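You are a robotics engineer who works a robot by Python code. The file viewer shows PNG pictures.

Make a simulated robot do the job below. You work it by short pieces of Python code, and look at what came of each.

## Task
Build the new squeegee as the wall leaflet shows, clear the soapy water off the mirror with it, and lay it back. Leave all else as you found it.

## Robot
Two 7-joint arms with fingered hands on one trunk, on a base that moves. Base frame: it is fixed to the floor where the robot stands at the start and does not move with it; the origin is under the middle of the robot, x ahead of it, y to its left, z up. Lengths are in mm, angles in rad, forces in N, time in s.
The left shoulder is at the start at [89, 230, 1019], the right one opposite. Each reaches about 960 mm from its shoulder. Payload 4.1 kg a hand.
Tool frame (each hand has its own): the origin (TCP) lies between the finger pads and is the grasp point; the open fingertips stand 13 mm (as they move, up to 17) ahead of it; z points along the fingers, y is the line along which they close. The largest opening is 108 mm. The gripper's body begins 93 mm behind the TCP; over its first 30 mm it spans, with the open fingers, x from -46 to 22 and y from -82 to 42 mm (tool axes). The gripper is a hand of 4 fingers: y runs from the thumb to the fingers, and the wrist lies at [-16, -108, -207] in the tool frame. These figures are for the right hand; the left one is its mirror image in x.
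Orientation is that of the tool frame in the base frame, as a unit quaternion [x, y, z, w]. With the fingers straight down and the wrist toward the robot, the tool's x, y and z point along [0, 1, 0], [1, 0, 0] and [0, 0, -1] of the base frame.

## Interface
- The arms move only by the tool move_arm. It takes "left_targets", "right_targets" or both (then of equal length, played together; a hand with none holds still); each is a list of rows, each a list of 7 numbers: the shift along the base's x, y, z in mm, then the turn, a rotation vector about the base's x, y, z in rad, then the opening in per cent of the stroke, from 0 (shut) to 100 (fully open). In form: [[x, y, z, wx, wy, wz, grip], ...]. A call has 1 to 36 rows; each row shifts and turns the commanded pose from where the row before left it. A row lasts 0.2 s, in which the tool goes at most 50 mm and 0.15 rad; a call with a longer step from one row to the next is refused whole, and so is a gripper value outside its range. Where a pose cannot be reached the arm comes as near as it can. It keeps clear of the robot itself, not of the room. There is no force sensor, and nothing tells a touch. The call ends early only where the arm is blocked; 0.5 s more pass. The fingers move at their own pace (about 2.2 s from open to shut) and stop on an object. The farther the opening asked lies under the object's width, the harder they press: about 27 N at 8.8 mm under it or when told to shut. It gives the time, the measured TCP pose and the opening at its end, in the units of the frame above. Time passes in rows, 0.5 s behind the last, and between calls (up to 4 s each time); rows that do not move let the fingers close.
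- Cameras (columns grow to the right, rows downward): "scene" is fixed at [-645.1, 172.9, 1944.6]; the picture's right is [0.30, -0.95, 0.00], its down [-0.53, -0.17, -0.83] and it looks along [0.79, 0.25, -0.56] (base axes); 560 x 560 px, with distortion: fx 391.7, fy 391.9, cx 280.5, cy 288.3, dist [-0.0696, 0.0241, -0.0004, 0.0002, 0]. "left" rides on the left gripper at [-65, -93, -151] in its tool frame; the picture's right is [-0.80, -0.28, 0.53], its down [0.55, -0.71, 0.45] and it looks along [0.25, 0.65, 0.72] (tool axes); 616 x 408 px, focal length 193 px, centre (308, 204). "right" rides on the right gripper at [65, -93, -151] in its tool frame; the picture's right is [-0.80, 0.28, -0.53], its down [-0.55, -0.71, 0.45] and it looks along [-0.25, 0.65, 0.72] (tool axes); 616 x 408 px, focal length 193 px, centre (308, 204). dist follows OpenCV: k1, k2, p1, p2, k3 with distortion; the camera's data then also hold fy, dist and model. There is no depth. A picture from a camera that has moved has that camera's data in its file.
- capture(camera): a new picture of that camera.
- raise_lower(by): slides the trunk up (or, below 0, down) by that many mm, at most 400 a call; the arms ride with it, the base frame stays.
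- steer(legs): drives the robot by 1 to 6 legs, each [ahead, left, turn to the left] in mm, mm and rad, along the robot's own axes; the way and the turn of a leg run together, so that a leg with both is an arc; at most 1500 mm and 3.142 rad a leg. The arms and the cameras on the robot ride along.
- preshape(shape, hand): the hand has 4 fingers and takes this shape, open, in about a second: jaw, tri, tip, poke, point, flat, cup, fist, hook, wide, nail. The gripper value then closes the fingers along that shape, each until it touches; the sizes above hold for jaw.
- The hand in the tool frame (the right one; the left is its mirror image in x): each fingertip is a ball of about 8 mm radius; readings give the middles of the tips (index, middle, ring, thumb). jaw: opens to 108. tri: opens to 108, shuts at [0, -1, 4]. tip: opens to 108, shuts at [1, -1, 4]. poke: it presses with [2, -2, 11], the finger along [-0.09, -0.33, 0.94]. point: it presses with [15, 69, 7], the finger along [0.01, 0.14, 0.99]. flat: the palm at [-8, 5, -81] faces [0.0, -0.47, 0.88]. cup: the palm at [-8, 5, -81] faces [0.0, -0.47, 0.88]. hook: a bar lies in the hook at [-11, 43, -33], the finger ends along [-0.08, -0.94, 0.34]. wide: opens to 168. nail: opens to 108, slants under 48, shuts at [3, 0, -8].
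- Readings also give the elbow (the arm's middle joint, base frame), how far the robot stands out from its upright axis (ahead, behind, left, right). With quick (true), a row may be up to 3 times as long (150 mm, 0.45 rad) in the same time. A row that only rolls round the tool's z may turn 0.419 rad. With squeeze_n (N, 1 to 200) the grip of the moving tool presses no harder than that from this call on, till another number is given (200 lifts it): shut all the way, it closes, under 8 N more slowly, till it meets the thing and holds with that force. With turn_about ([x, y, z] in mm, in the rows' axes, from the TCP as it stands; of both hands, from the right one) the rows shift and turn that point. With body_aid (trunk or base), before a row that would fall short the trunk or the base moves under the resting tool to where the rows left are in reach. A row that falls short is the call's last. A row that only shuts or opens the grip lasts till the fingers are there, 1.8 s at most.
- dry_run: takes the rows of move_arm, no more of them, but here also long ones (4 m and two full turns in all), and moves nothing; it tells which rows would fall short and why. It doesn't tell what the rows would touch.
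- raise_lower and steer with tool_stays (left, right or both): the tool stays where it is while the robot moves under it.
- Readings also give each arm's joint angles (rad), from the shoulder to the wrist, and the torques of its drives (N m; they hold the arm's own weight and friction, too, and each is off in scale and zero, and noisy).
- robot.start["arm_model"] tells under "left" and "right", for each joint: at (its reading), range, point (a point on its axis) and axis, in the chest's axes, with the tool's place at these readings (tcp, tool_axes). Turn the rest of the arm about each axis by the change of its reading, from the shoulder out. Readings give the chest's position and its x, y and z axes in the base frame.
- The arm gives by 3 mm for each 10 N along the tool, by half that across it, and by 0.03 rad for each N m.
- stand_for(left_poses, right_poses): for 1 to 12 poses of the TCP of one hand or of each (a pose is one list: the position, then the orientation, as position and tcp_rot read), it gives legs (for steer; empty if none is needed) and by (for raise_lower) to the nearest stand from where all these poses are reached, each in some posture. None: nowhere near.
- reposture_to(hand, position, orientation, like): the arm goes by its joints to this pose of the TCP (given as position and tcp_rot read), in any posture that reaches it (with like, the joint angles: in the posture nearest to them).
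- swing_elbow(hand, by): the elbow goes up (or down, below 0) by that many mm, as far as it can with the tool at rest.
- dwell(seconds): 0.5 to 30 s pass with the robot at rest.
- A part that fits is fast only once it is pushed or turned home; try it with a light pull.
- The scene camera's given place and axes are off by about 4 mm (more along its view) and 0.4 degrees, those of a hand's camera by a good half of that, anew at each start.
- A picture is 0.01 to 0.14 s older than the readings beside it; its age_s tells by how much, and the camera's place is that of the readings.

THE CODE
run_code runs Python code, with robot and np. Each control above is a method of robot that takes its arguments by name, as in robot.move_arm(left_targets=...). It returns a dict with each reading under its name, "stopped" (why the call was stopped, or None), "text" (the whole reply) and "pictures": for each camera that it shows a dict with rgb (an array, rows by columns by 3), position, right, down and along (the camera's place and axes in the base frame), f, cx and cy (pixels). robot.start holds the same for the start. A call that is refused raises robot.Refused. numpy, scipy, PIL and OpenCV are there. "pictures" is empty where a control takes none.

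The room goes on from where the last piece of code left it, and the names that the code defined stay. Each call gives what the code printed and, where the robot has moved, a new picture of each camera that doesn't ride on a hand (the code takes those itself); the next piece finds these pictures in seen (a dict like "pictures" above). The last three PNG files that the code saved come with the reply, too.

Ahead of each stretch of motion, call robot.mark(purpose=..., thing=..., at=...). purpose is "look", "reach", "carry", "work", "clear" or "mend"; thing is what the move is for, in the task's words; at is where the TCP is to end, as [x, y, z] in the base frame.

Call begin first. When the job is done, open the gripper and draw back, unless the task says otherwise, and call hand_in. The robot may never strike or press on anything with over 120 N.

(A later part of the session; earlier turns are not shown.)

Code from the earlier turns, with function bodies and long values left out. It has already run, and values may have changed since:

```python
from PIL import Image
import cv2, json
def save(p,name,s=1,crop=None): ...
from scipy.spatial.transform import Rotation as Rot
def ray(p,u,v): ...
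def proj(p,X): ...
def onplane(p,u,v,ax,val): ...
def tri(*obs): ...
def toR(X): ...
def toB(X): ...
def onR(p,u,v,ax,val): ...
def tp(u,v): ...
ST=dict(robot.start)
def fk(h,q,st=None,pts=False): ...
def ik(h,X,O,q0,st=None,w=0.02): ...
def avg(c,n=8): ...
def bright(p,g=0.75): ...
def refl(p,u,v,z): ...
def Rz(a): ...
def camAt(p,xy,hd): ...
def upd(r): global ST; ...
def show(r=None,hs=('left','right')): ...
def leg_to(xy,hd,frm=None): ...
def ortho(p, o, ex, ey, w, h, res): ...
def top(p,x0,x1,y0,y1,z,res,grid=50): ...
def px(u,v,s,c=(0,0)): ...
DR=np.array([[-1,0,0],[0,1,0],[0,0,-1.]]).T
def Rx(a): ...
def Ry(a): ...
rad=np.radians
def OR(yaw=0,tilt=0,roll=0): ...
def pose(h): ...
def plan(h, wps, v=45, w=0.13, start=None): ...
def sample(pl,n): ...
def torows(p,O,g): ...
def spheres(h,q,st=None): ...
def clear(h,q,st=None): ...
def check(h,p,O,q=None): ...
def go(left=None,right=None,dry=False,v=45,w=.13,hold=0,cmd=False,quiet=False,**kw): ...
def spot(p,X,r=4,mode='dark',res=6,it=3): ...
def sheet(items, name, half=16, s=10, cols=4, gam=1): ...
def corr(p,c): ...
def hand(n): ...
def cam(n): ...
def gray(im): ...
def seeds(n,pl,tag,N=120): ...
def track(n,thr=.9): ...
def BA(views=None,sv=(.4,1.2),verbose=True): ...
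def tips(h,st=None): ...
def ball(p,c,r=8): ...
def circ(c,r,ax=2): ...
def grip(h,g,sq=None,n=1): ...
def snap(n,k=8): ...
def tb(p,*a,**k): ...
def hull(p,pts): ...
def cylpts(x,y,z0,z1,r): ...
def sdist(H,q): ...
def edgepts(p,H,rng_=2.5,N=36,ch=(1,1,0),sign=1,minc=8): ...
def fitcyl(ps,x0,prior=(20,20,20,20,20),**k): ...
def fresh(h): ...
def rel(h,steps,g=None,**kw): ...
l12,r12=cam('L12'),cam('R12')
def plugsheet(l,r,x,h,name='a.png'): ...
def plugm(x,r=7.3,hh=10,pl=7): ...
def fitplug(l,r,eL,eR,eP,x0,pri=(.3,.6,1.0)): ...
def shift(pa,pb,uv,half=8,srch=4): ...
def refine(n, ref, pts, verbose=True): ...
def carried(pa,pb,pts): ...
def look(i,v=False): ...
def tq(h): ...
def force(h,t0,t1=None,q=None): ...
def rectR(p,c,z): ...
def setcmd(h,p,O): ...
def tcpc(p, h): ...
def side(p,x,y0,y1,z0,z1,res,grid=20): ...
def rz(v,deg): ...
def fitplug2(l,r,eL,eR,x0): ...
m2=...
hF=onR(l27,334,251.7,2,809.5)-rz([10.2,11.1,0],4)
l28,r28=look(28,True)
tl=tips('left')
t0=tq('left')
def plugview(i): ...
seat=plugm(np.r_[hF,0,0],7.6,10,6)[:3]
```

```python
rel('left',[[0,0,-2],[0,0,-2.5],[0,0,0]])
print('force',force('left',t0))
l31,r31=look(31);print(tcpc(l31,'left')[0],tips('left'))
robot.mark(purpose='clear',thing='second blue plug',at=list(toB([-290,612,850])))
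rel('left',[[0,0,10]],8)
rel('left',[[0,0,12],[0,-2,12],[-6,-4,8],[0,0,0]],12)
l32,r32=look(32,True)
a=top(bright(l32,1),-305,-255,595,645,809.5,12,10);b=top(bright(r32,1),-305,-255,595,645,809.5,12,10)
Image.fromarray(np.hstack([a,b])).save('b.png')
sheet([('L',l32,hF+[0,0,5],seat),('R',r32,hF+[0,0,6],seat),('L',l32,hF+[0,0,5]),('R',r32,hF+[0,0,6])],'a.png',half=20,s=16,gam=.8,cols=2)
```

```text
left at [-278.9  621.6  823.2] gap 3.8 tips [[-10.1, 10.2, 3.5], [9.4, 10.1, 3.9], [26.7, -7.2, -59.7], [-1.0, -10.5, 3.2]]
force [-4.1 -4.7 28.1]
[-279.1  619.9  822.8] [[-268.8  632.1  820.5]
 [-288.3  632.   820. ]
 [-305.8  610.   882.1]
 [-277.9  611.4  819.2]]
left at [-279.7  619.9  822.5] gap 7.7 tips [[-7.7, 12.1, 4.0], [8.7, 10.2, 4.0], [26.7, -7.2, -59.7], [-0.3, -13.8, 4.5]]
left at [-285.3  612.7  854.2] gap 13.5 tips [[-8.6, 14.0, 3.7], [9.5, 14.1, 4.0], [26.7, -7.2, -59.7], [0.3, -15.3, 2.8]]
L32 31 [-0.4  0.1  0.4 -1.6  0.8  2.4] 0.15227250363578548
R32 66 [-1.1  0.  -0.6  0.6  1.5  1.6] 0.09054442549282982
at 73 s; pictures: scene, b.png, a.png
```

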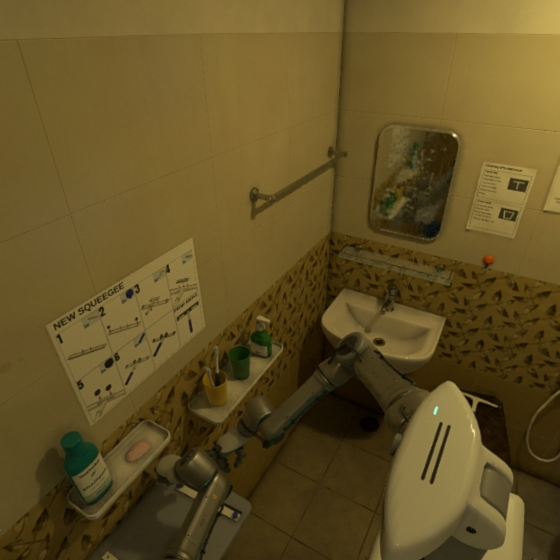

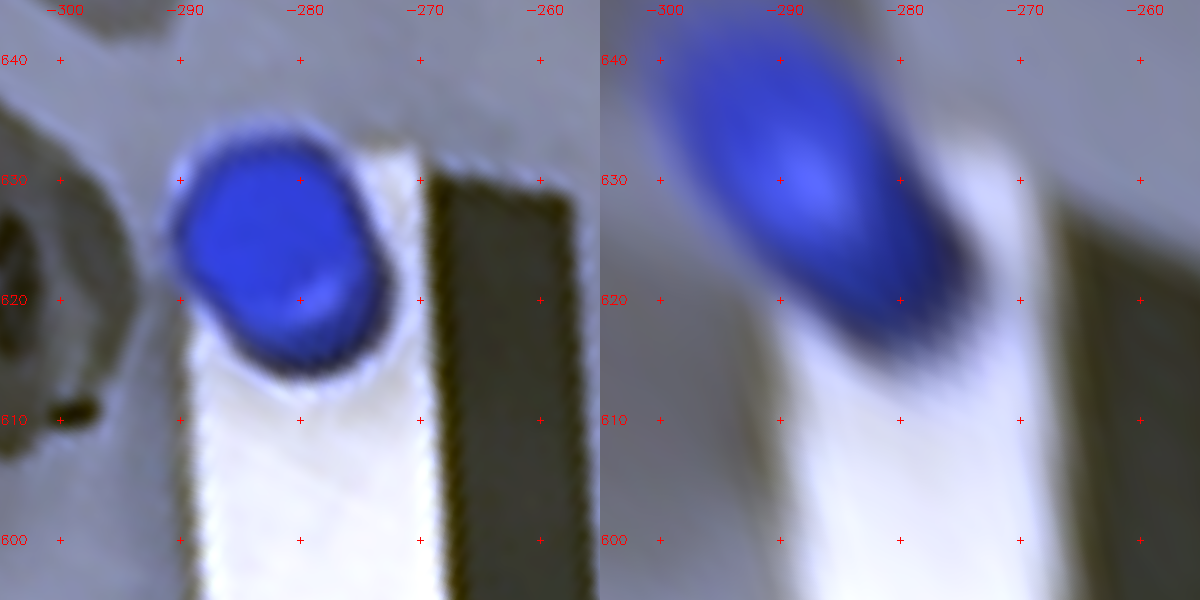

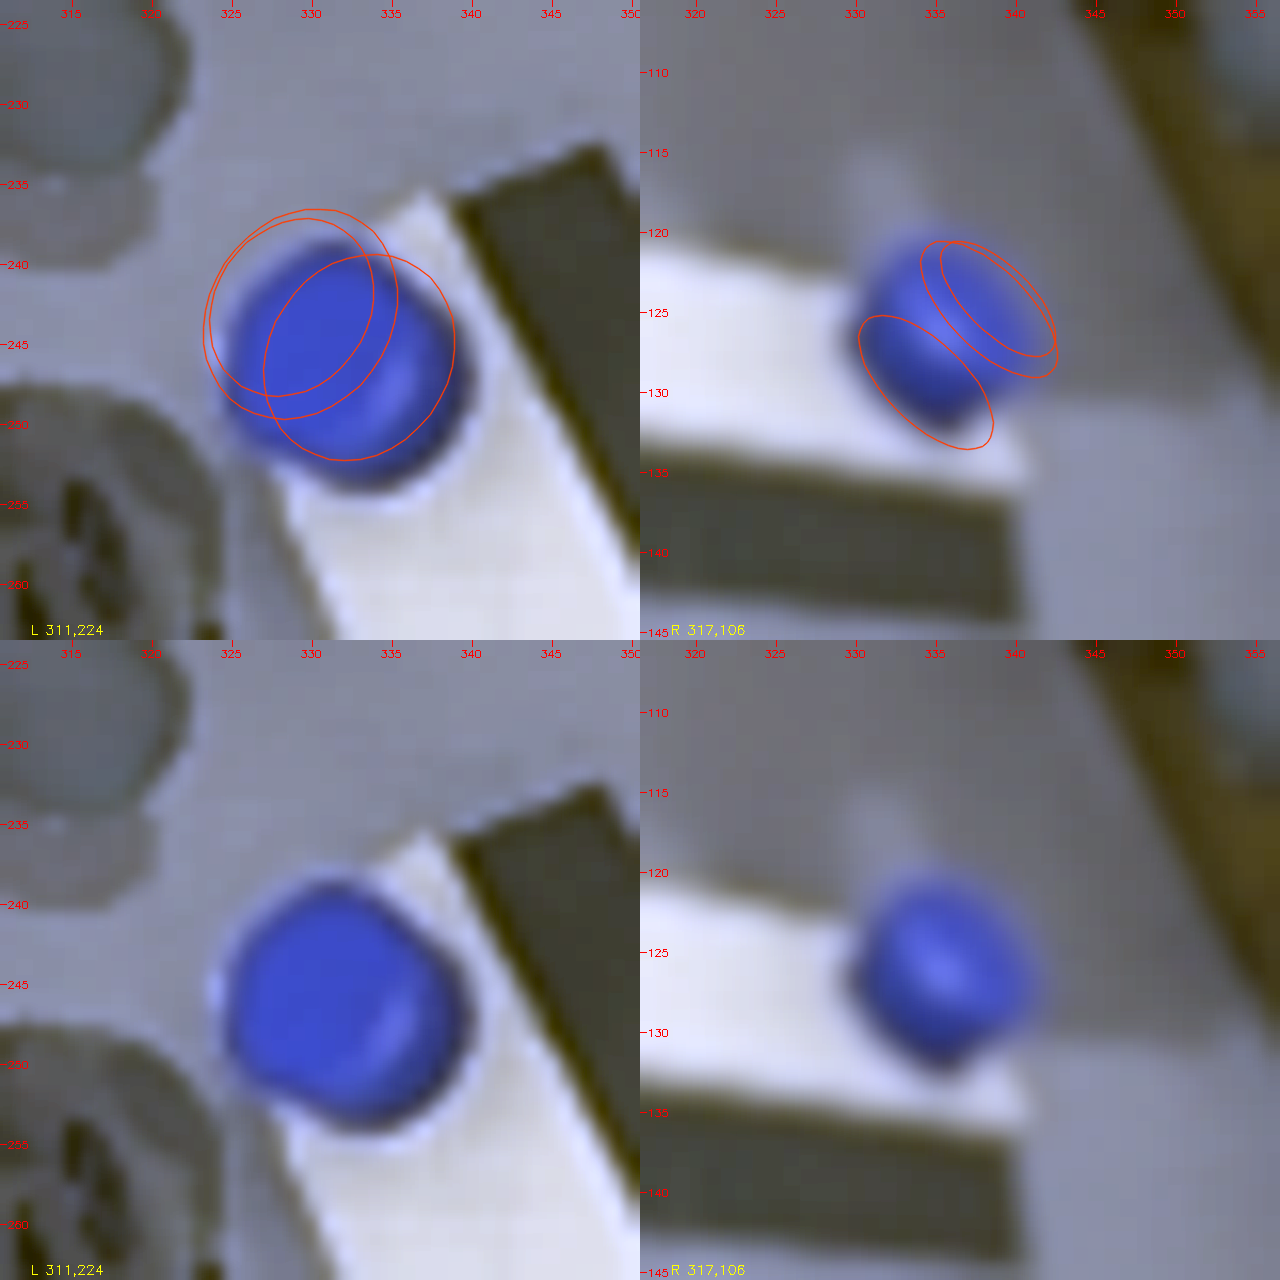

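```python
def front(p,y,x0,x1,z0,z1,res,grid=10):
    im=np.ascontiguousarray(ortho(bright(p,1),[x0,y,z1],[1,0,0],[0,0,-1],x1-x0,z1-z0,res))
    for x in np.arange(np.ceil(x0/grid)*grid,x1,grid):
        cv2.putText(im,str(int(x)),(int((x-x0)*res)-15,12),0,.4,(255,0,0))
        for z in np.arange(np.ceil(z0/grid)*grid,z1,grid): cv2.drawMarker(im,(int((x-x0)*res),int((z1-z)*res)),(255,0,0),0,5,1)
    for z in np.arange(np.ceil(z0/grid)*grid,z1,grid): cv2.putText(im,str(int(z)),(0,int((z1-z)*res)+4),0,.4,(255,0,0))
    return im
Image.fromarray(np.vstack([tb(cam(n),-670,-500,590,670,812,8,10) for n in('L4','L5')])).save('a.png')
Image.fromarray(np.vstack([tb(cam(n),-670,-500,590,670,812,8,10) for n in('R4','L8')])).save('b.png')
sheet([('R12',r12,[-560,630,812]),('R32',r32,[-275,525,818]),('R7',cam('R7'),[-560,630,812]),('leaf',cam('R4'),(408,74))],'c.png',half=36,s=9,cols=2)
```

```text
at 73 s; pictures: a.png, b.png, c.png
```

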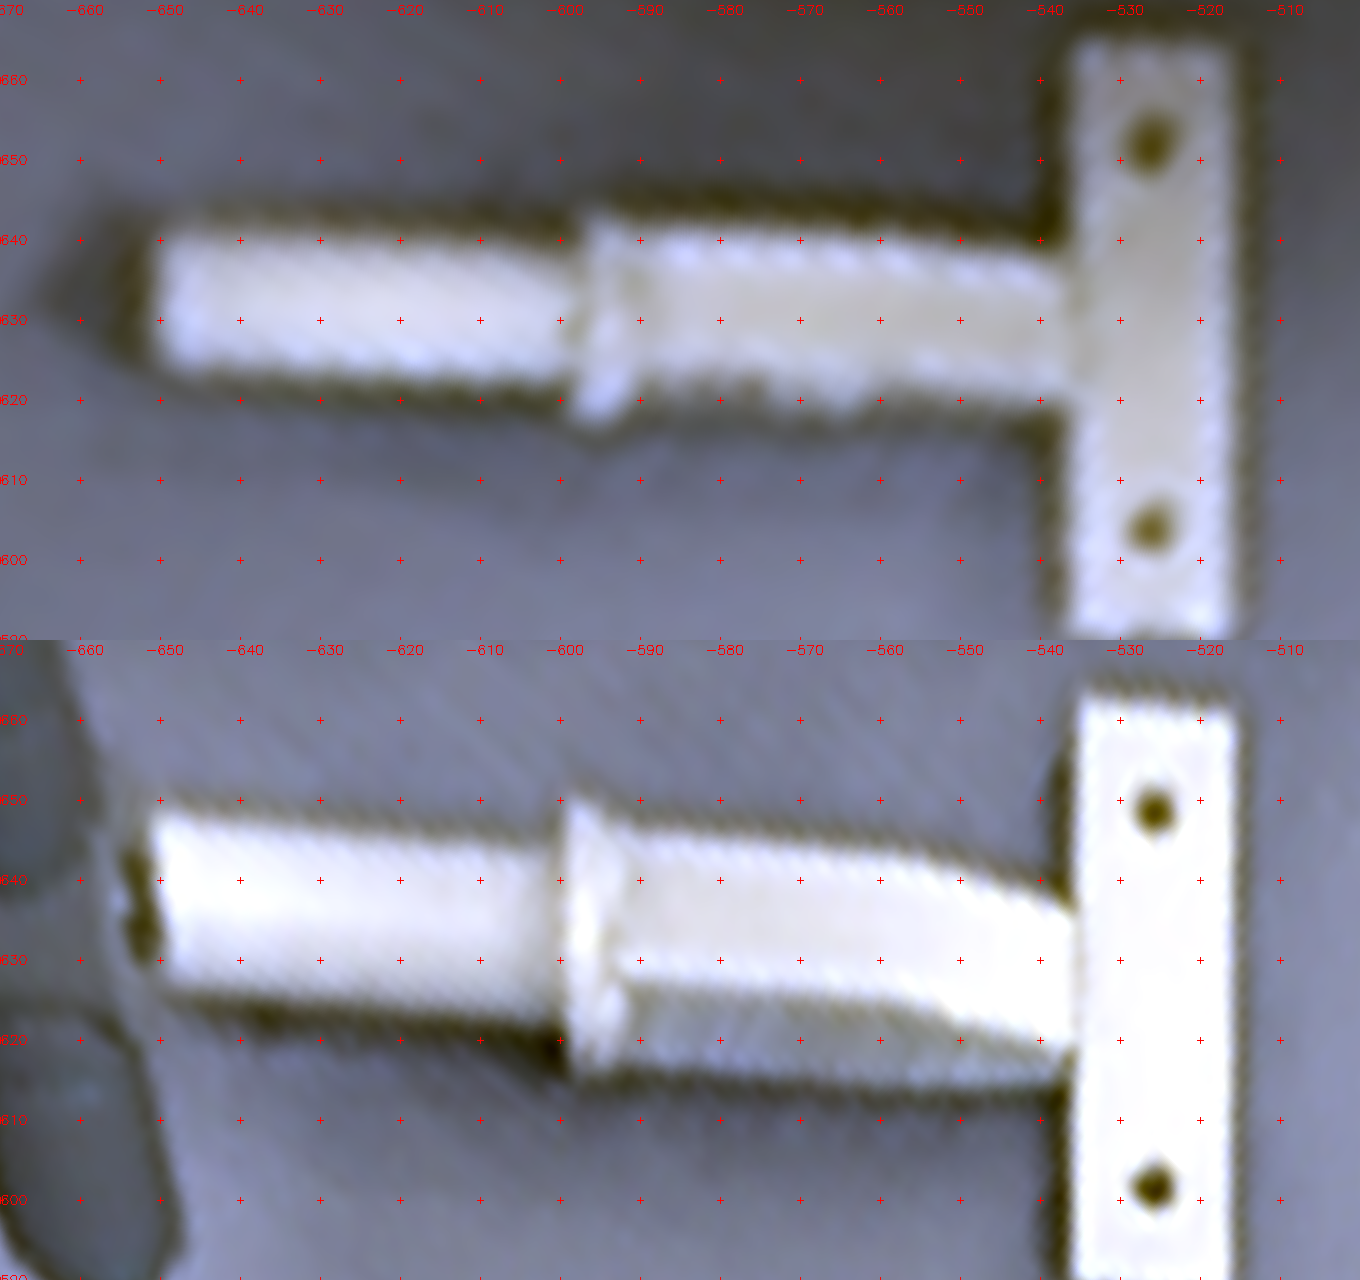

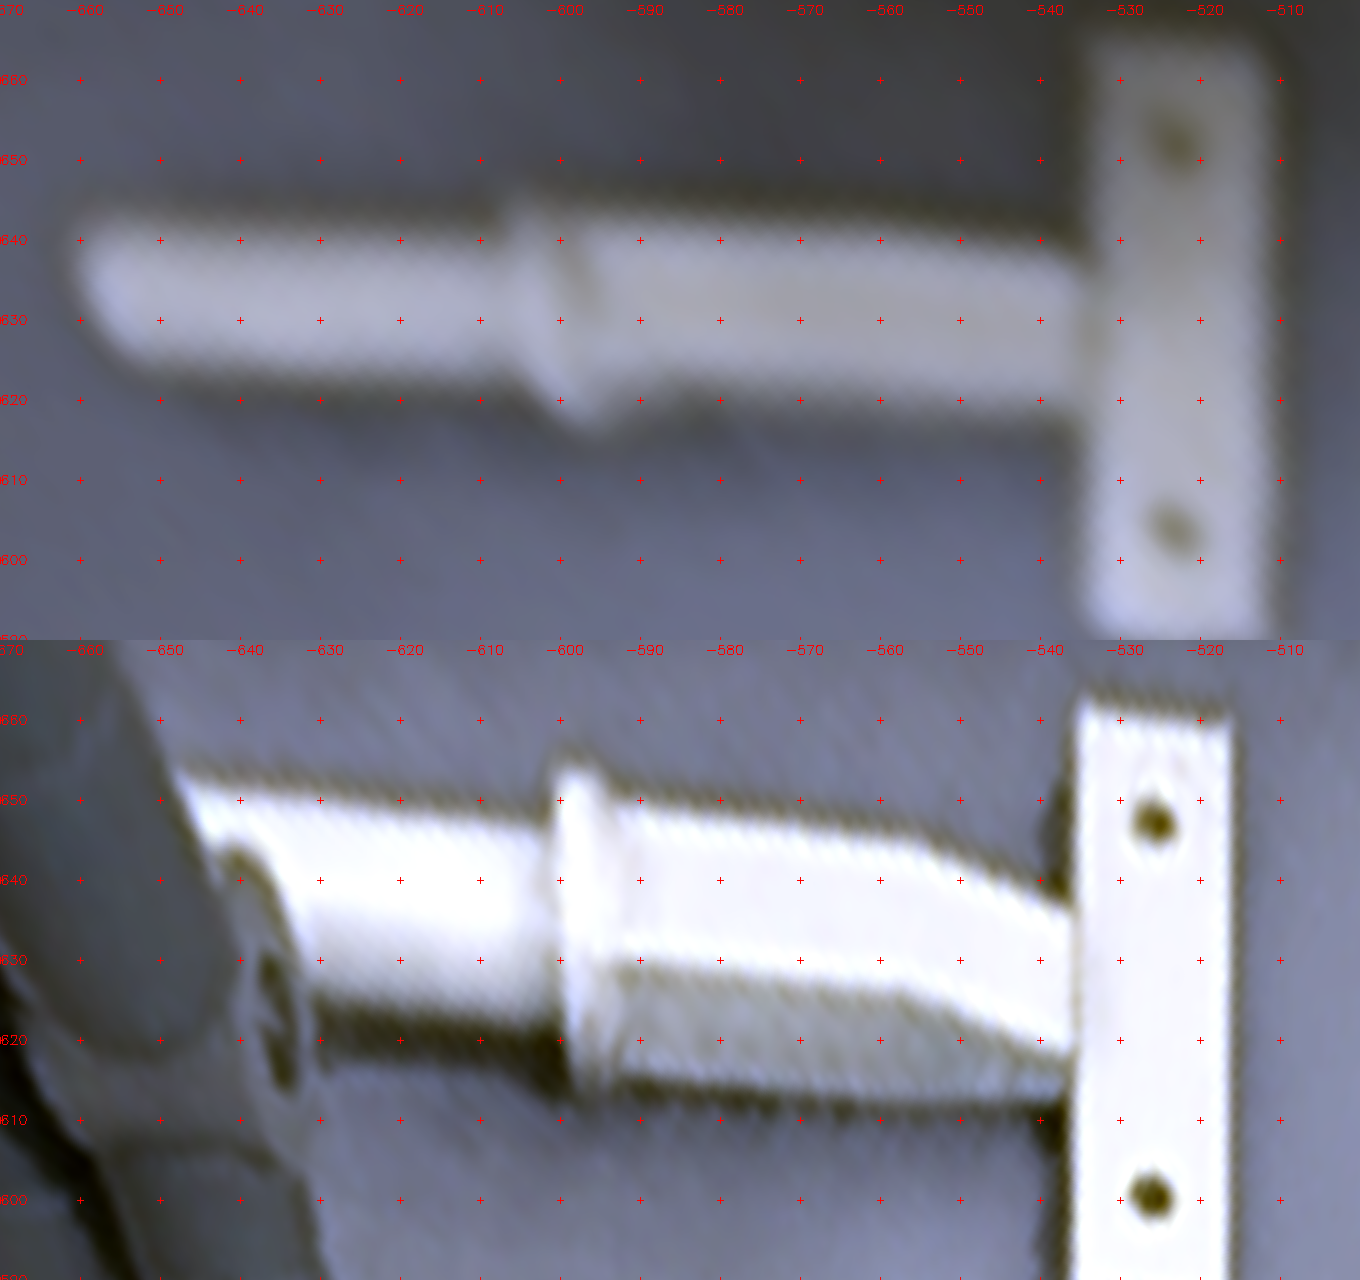

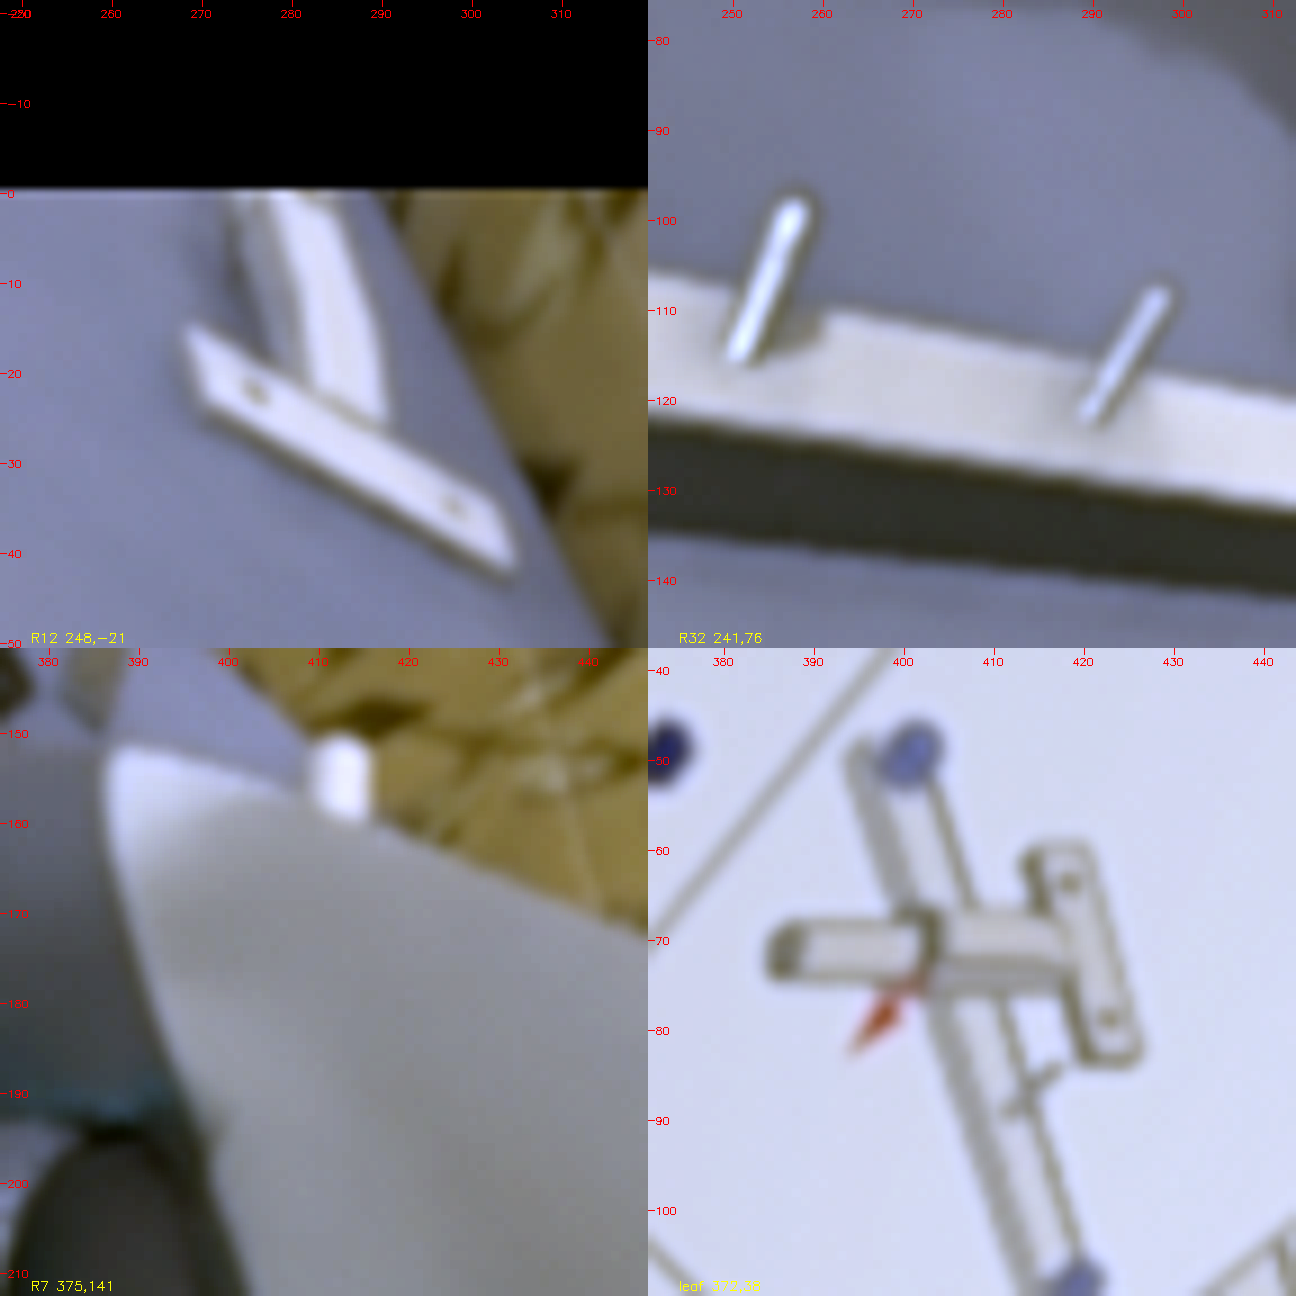

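```python
robot.mark(purpose='reach',thing='neck of the new squeegee',at=list(toB([-572,629.5,814])))
p,O=tcpc(l32,'left');setcmd('left',p,OR(0,4))
W=[([-330,600,856],OR(0,4,0),18),([-520,612,856],OR(0,4,4),28),([-570,629,848],OR(0,4,5),29,35),([-570.5,629.3,836],OR(0,4,5),29,12)]
go(left=W,cmd=True,dry=True)
go(left=W,cmd=True,hold=1)
l33,r33=look(33,True);print(tcpc(l33,'left')[0],ST['left_fingertips'])
def neckm(c,M):
    # c: middle of the plate's top between the holes; local x toward the blade
    b=lambda x0,x1,y,z:np.array([[x0,-y,z],[x1,-y,z],[x1,y,z],[x0,y,z],[x0,-y,z]])
    L_=[b(-10.5,10.5,38,0),circ([0,24.3,0],2.4),circ([0,-24.3,0],2.4),b(-68,-31,9,5.8),circ([-71,0,-1.2],12,0),circ([-127,0,-1.2],8,0)]
    return [a@M.T+c for a in L_]
NK0=(np.array([-525,629.5,807.2]),Ry(rad(5)))
sheet([('L',l33,[-575,629,815],neckm(*NK0)+[ball(l33,c,7.5) for c in tips('left')[[0,1,3]]])],'a.png',half=70,s=8)
```

```text
left model end q [0.88, 0.65, -1.35, 1.48, 0.29, -1.03, 1.38] err 0.0 elbow [-810.  284. 1123.] min clear (7, 'fing', 'wall', [-570.0, 629.0, 836.0])
8 rows ['every row is in reach']
left at [-569.8  629.2  835.4] err [ 0.7 -0.1 -0.6] rot err deg [-0.  -0.2 -0.1] gap 31.3 q [0.869, 0.646, -1.337, 1.496, 0.288, -1.045, 1.379] clear (10, 'fing', 'wall')
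["left joints allow a turn about the tool's z of: [0.873, -1.745]"]
L33 43 [-0.1 -0.  -0.   0.1 -0.9  0.1] 0.15706124676553657
R33 83 [-1.   0.1 -0.6  0.7  1.1  1.1] 0.07106608865178647
[-570.1  629.9  835.5] [[-8.3, 22.8, 3.9], [9.7, 23.0, 3.8], [26.7, -7.2, -59.7], [0.9, -24.0, 3.1]]
at 75 s; pictures: scene, a.png
```

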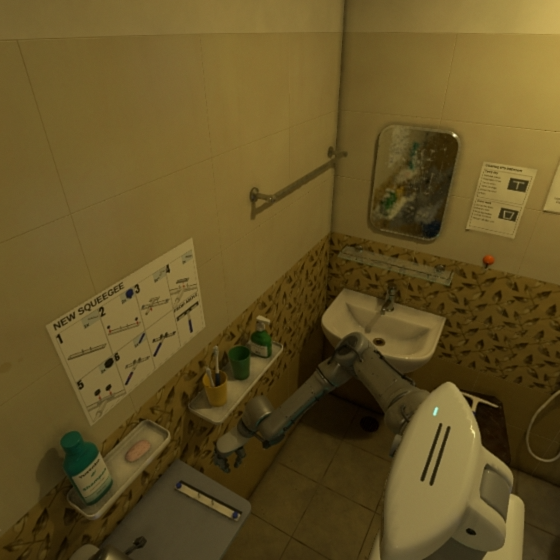

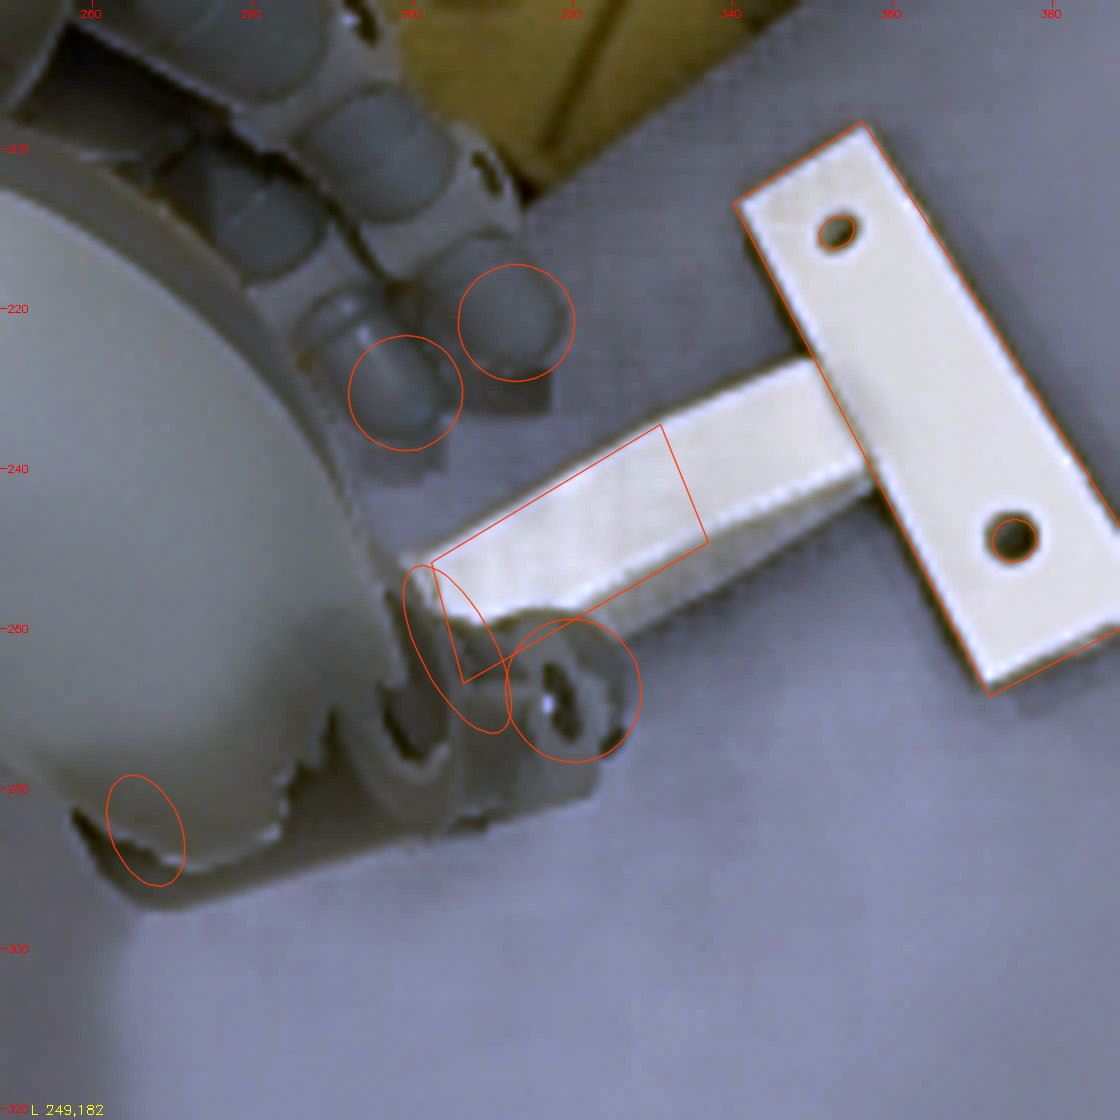

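```python
rel('left',[[-1,-.3,-9],[-.5,0,-7],[0,0,-5],[0,0,0]],24)
print(tips('left'))
grip('left',0,16)
l34,r34=look(34);print(tcpc(l34,'left')[0])
robot.mark(purpose='carry',thing='neck of the new squeegee',at=list(toB([-320,519,818])))
rel('left',[[0,0,5],[0,-2,9],[0,-6,10],[0,0,0]])
l35,r35=look(35);print(tcpc(l35,'left')[0])
nk=[carried(l34,l35,a) for a in neckm(*NK0)]
sheet([('grip',l34,[-555,629,812],neckm(*NK0)),('lift',l35,[-555,621,836],nk)],'a.png',half=55,s=7)
```

```text
left at [-571.1  628.6  814.7] gap 24.7 tips [[-8.9, 20.9, 4.9], [9.2, 21.9, 4.0], [26.7, -7.2, -59.7], [0.8, -20.5, 2.8]]
[[-562.6  649.8  810.5]
 [-580.6  650.6  813. ]
 [-592.7  617.1  875.8]
 [-572.2  608.3  810.6]]
left gap 13.2 at [-571.2  628.5  814.3] tips [[-9.0, 13.2, 4.0], [10.1, 14.3, 4.1], [27.3, -7.3, -65.0], [-0.6, -14.6, 2.8]]
[-571.9  629.3  814.8]
left at [-571.8  621.   837.7] gap 12.7 tips [[-9.0, 13.2, 4.0], [10.1, 14.3, 4.1], [27.1, -4.8, -70.3], [0.2, -15.7, 3.1]]
[-571.2  621.7  838.4]
at 78 s; pictures: scene, a.png
```

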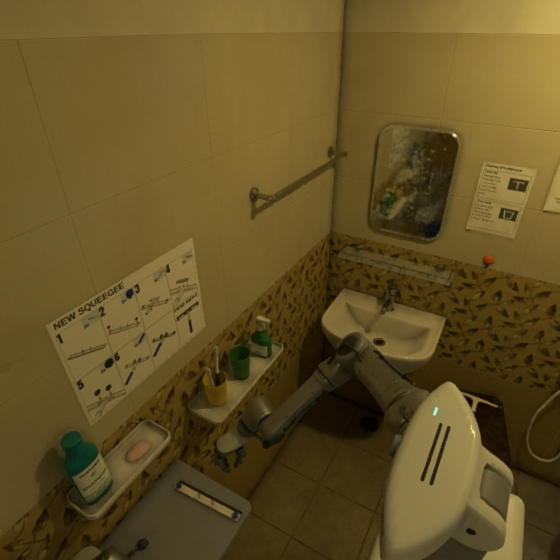

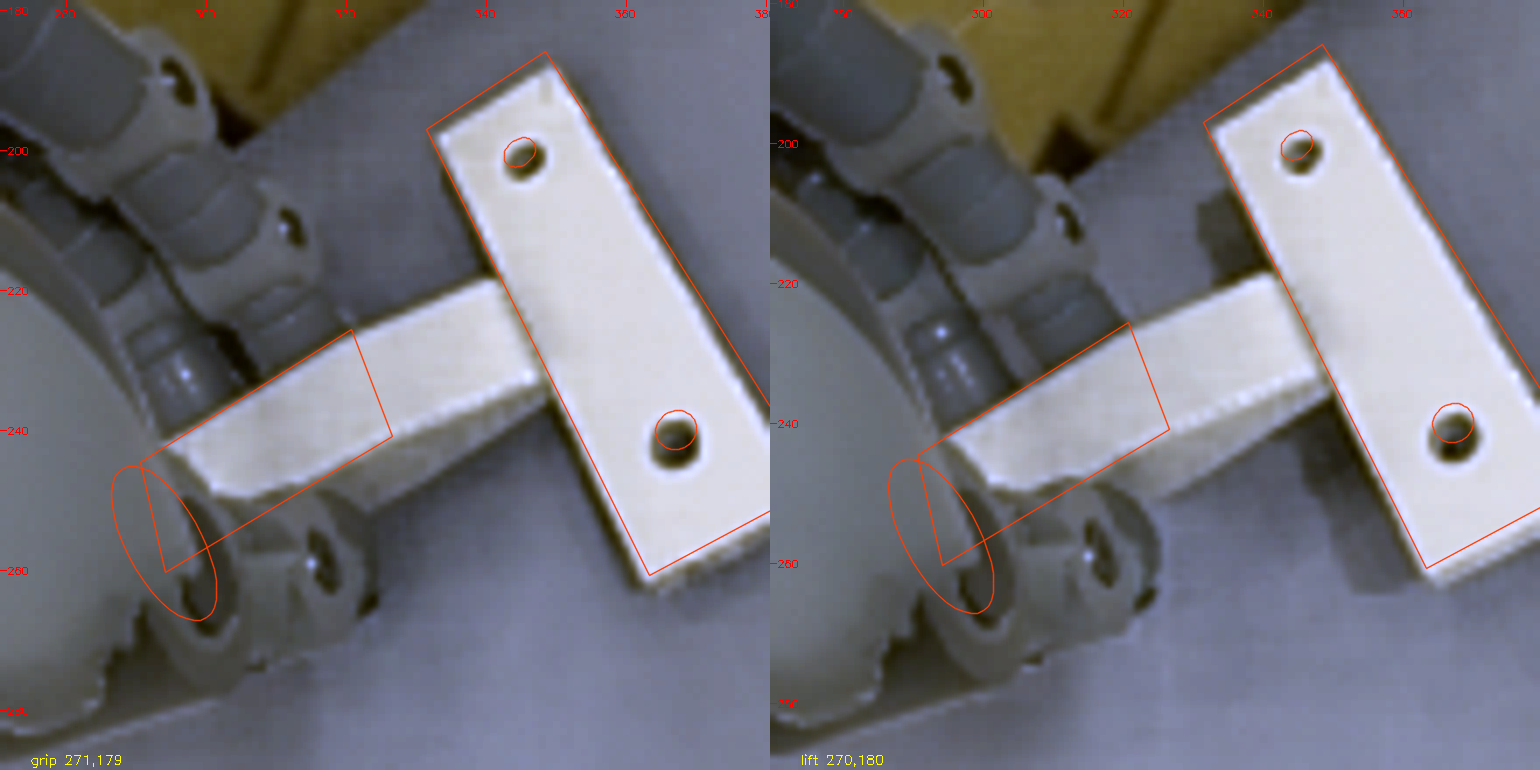

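```python
sN=onR(r32,250.7,114.3,2,809.5);sF=onR(r32,289.5,121.6,2,809.5);print(sN,sF,np.linalg.norm(sN-sF))
pn=fitcyl([r33],[-267,423.5,809.7,818.5,7.5],prior=(20,20,.01,.01,.01),rng_=4)[0];print(pn)
pN=np.r_[pn[:2],809.5];pF=np.array([-279.7,621,809.5]);cC=(pN+pF)/2;ya=np.degrees(np.arctan2(-(pF-pN)[0],(pF-pN)[1]));print(cC,ya,np.linalg.norm(pF-pN))
p,O=tcpc(l34,'left');cl=O.T@(NK0[0]+[-.6,-1.2,0]-p);Ml=O.T@Rz(rad(-.5))@NK0[1]
Ot=Rz(rad(ya))@Ml.T;pt=cC+[0,0,842-809.5]-Ot@cl;print(pt,np.degrees(Rot.from_matrix(Ot@DR.T).as_rotvec()))
setcmd('left',tcpc(l35,'left')[0],tcpc(l35,'left')[1])
W=[([-545,600,858],None,0,30),(pt+[-40,8,12],Ot,0),(pt+[0,0,10],Ot,0,25),(pt,Ot,0,8)]
go(left=W,cmd=True,hold=1)
l36,r36=look(36,True)
sheet([('L',l36,cC+[0,0,22]),('R',r36,cC+[0,0,22])],'a.png',half=50,s=8)
```

```text
[-272.4  498.4  809.5] [-274.8  546.   809.5] 47.70454669755412
[-266.9  423.4  809.7  818.5    7.5]
[-273.3  522.2  809.5] 3.6991182500707547 198.01035390216367
[-320.1  519.8  845.5] [ 3.9 -0.1  4.4]
left at [-320.5  517.5  845.6] err [-0.4 -2.3  0.1] rot err deg [-0.2  0.1 -0.5] gap 12.9 q [0.88, 0.202, -1.388, 1.518, 0.164, -1.457, 1.646] clear (66, 'fing', 'table')
["left joints allow a turn about the tool's z of: [1.745, -1.222]"]
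L36 40 [ 0.5  0.8  0.1  2.  -0.7 -0.3] 0.10484092525342703
R36 82 [-1.1  0.1 -0.6  0.7  1.4  1.4] 0.06936124652369813
at 81 s; pictures: scene, a.png
```

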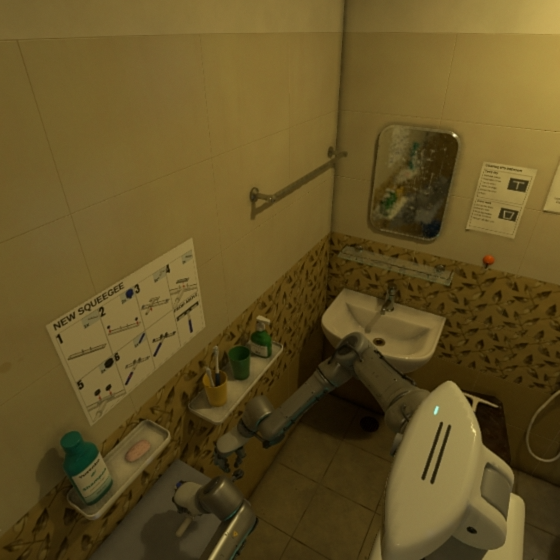

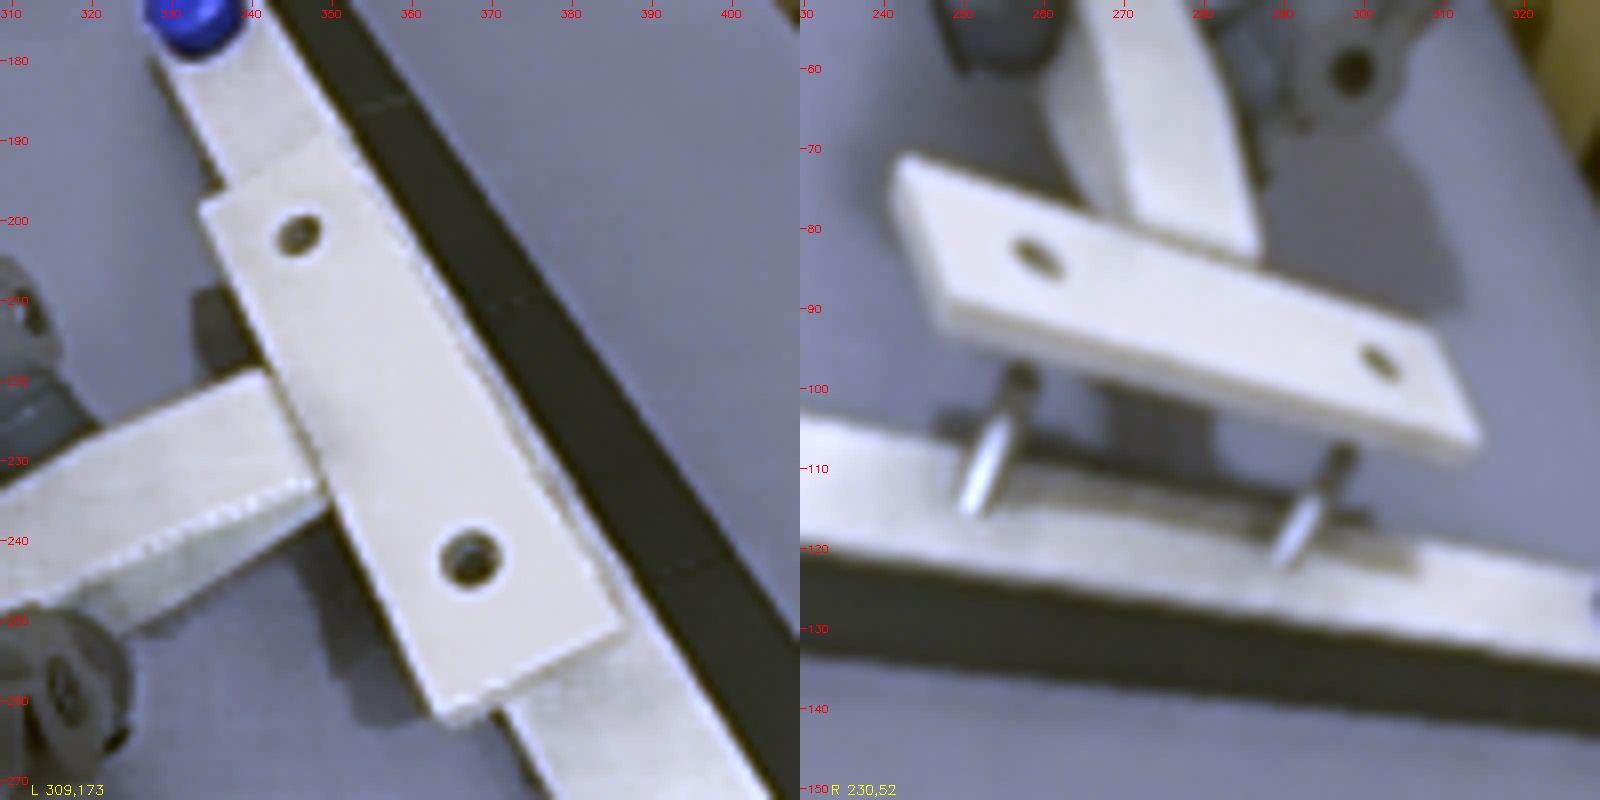

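```python
def tri2(l,r,a,b):
    X,e=tri((l,*a),(r,*b));return toR(X),round(float(e[0]),2)
def holes(l,r,guess,rr=4):
    out=[]
    for g in guess:
        X=np.array(g,float)
        for it in range(2):
            a=spot(l,X,rr)[0];b=spot(r,X,rr)[0];X,e=tri2(l,r,a,b)
        print(' hole',X,e,a,b);out.append(X)
    return out
def chan(ps,gN,gF):
    o=[]
    for g in(gN,gF):
        x,ed=fitcyl(ps,[g[0],g[1],809.7,818.3,7.5],prior=(20,20,.01,.01,.01),rng_=2.5);o.append(np.r_[x[:2],809.5])
    c=(o[0]+o[1])/2;ya=np.degrees(np.arctan2(-(o[1]-o[0])[0],(o[1]-o[0])[1]));print(' channel',c,'yaw',round(ya,2),'len',round(np.linalg.norm(o[1]-o[0]),1),o);return c,ya
def yawof(a,b): return np.degrees(np.arctan2(-(b-a)[0],(b-a)[1]))
h1,h2=holes(l36,r36,[tri2(l36,r36,(367.3,242.3),(259.2,83.6))[0],tri2(l36,r36,(345.8,201.8),(301.9,96.8))[0]])
print('plate centre',(h1+h2)/2,'yaw',yawof(h1,h2),'spacing',np.linalg.norm(h1-h2))
for a,b in[((333.5,198),(308.8,93.5)),((364.2,263),(242.5,70.6)),((386,250.3),(247.6,89)),((349,189.3),(314.7,106.5))]: print(tri2(l36,r36,a,b))
for ps in([l36],[r36],[l36,r36]): cC,ya=chan(ps,pN,pF)
stud=lambda c,ya,s,z0=809.5,z1=830:[circ(c+rz([0,s*24.2,0],ya)+[0,0,z-809.5],2) for z in(z0,z1)]
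vert=lambda h:np.array([h,[h[0],h[1],809.5]])
sheet([('R',r36,cC+[0,0,20],stud(cC,ya,1)+stud(cC,ya,-1)+[vert(h1),vert(h2)])],'a.png',half=44,s=12)
```

```text
hole [-272.3  494.9  843.1] 0.09 [367.5 242.7] [259.2  83.7]
 hole [-274.2  542.7  843. ] 0.06 [346.1 201.9] [302.1  96.9]
plate centre [-273.2  518.8  843. ] yaw 2.3244290358188135 spacing 47.87612329242821
(array([-284.3,  555.7,  843. ]), 0.13)
(array([-280.9,  481.2,  844.1]), 0.59)
(array([-262.4,  483.1,  841.7]), 0.35)
(array([-266.3,  556.6,  842. ]), 0.51)
 channel [-273.   521.8  809.5] yaw 3.6 len 197.5 [array([-266.8,  423.3,  809.5]), array([-279.2,  620.4,  809.5])]
 channel [-273.3  522.2  809.5] yaw 3.64 len 198.0 [array([-267. ,  423.4,  809.5]), array([-279.6,  621. ,  809.5])]
 channel [-273.1  522.   809.5] yaw 3.6 len 197.6 [array([-266.9,  423.4,  809.5]), array([-279.3,  620.6,  809.5])]
at 81 s; pictures: a.png
```

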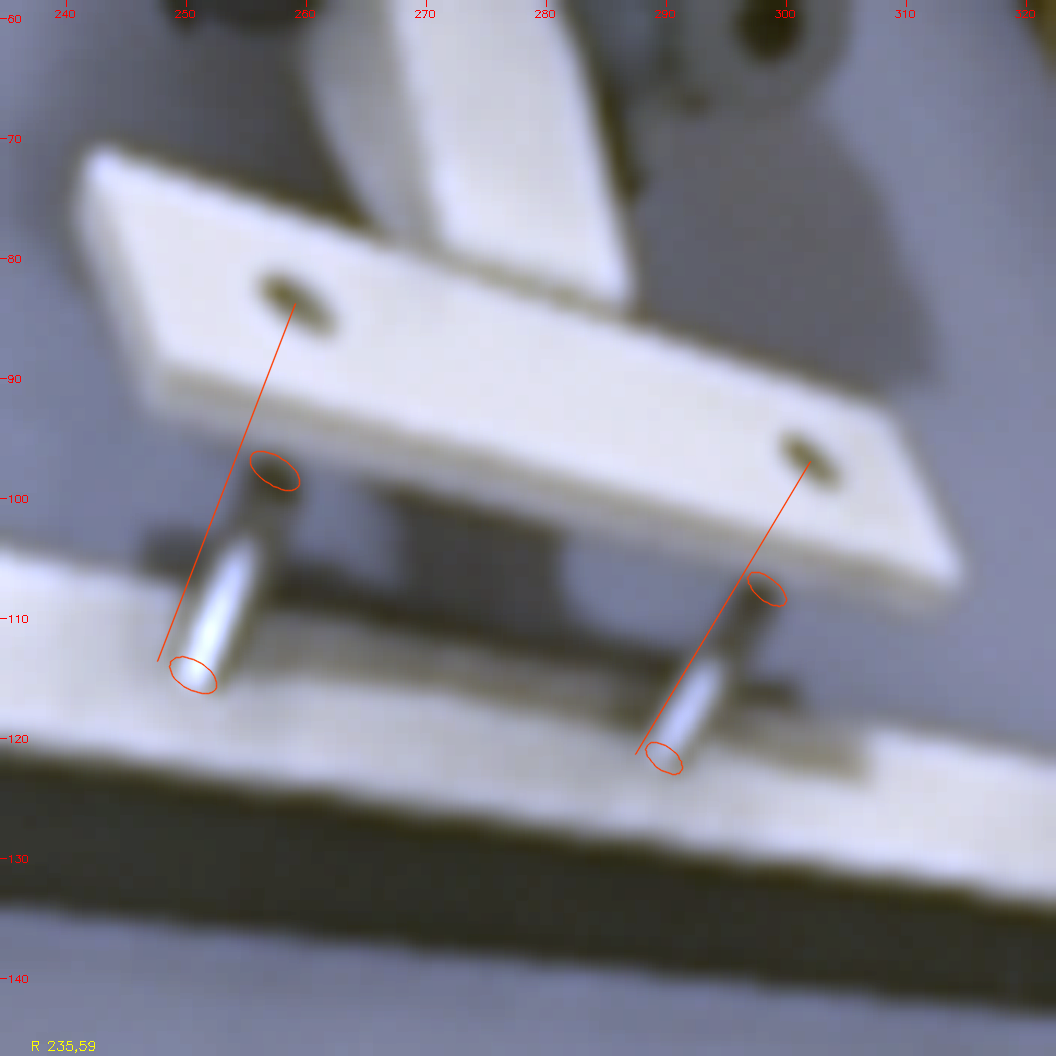

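```python
c=(h1+h2)/2
sheet([('pitch0',r36,c+[-60,0,0],neckm(c,Rz(rad(2.5)))),('pitch4',r36,c+[-60,0,0],neckm(c,Rz(rad(2.5))@Ry(rad(4)))),('L pitch0',l36,c+[-30,0,0],neckm(c,Rz(rad(2.5)))),('L pitch4',l36,c+[-30,0,0],neckm(c,Rz(rad(2.5))@Ry(rad(4))))],'a.png',half=58,s=6,cols=2)
sheet([('R4',cam('R4'),NK0[0]+[-60,0,0],neckm(*NK0)),('L5',cam('L5'),NK0[0]+[-60,0,0],neckm(*NK0)),('R7',cam('R7'),NK0[0]+[-100,0,0],neckm(*NK0))],'b.png',half=45,s=6,cols=3)
```

```text
at 81 s; pictures: a.png, b.png
```

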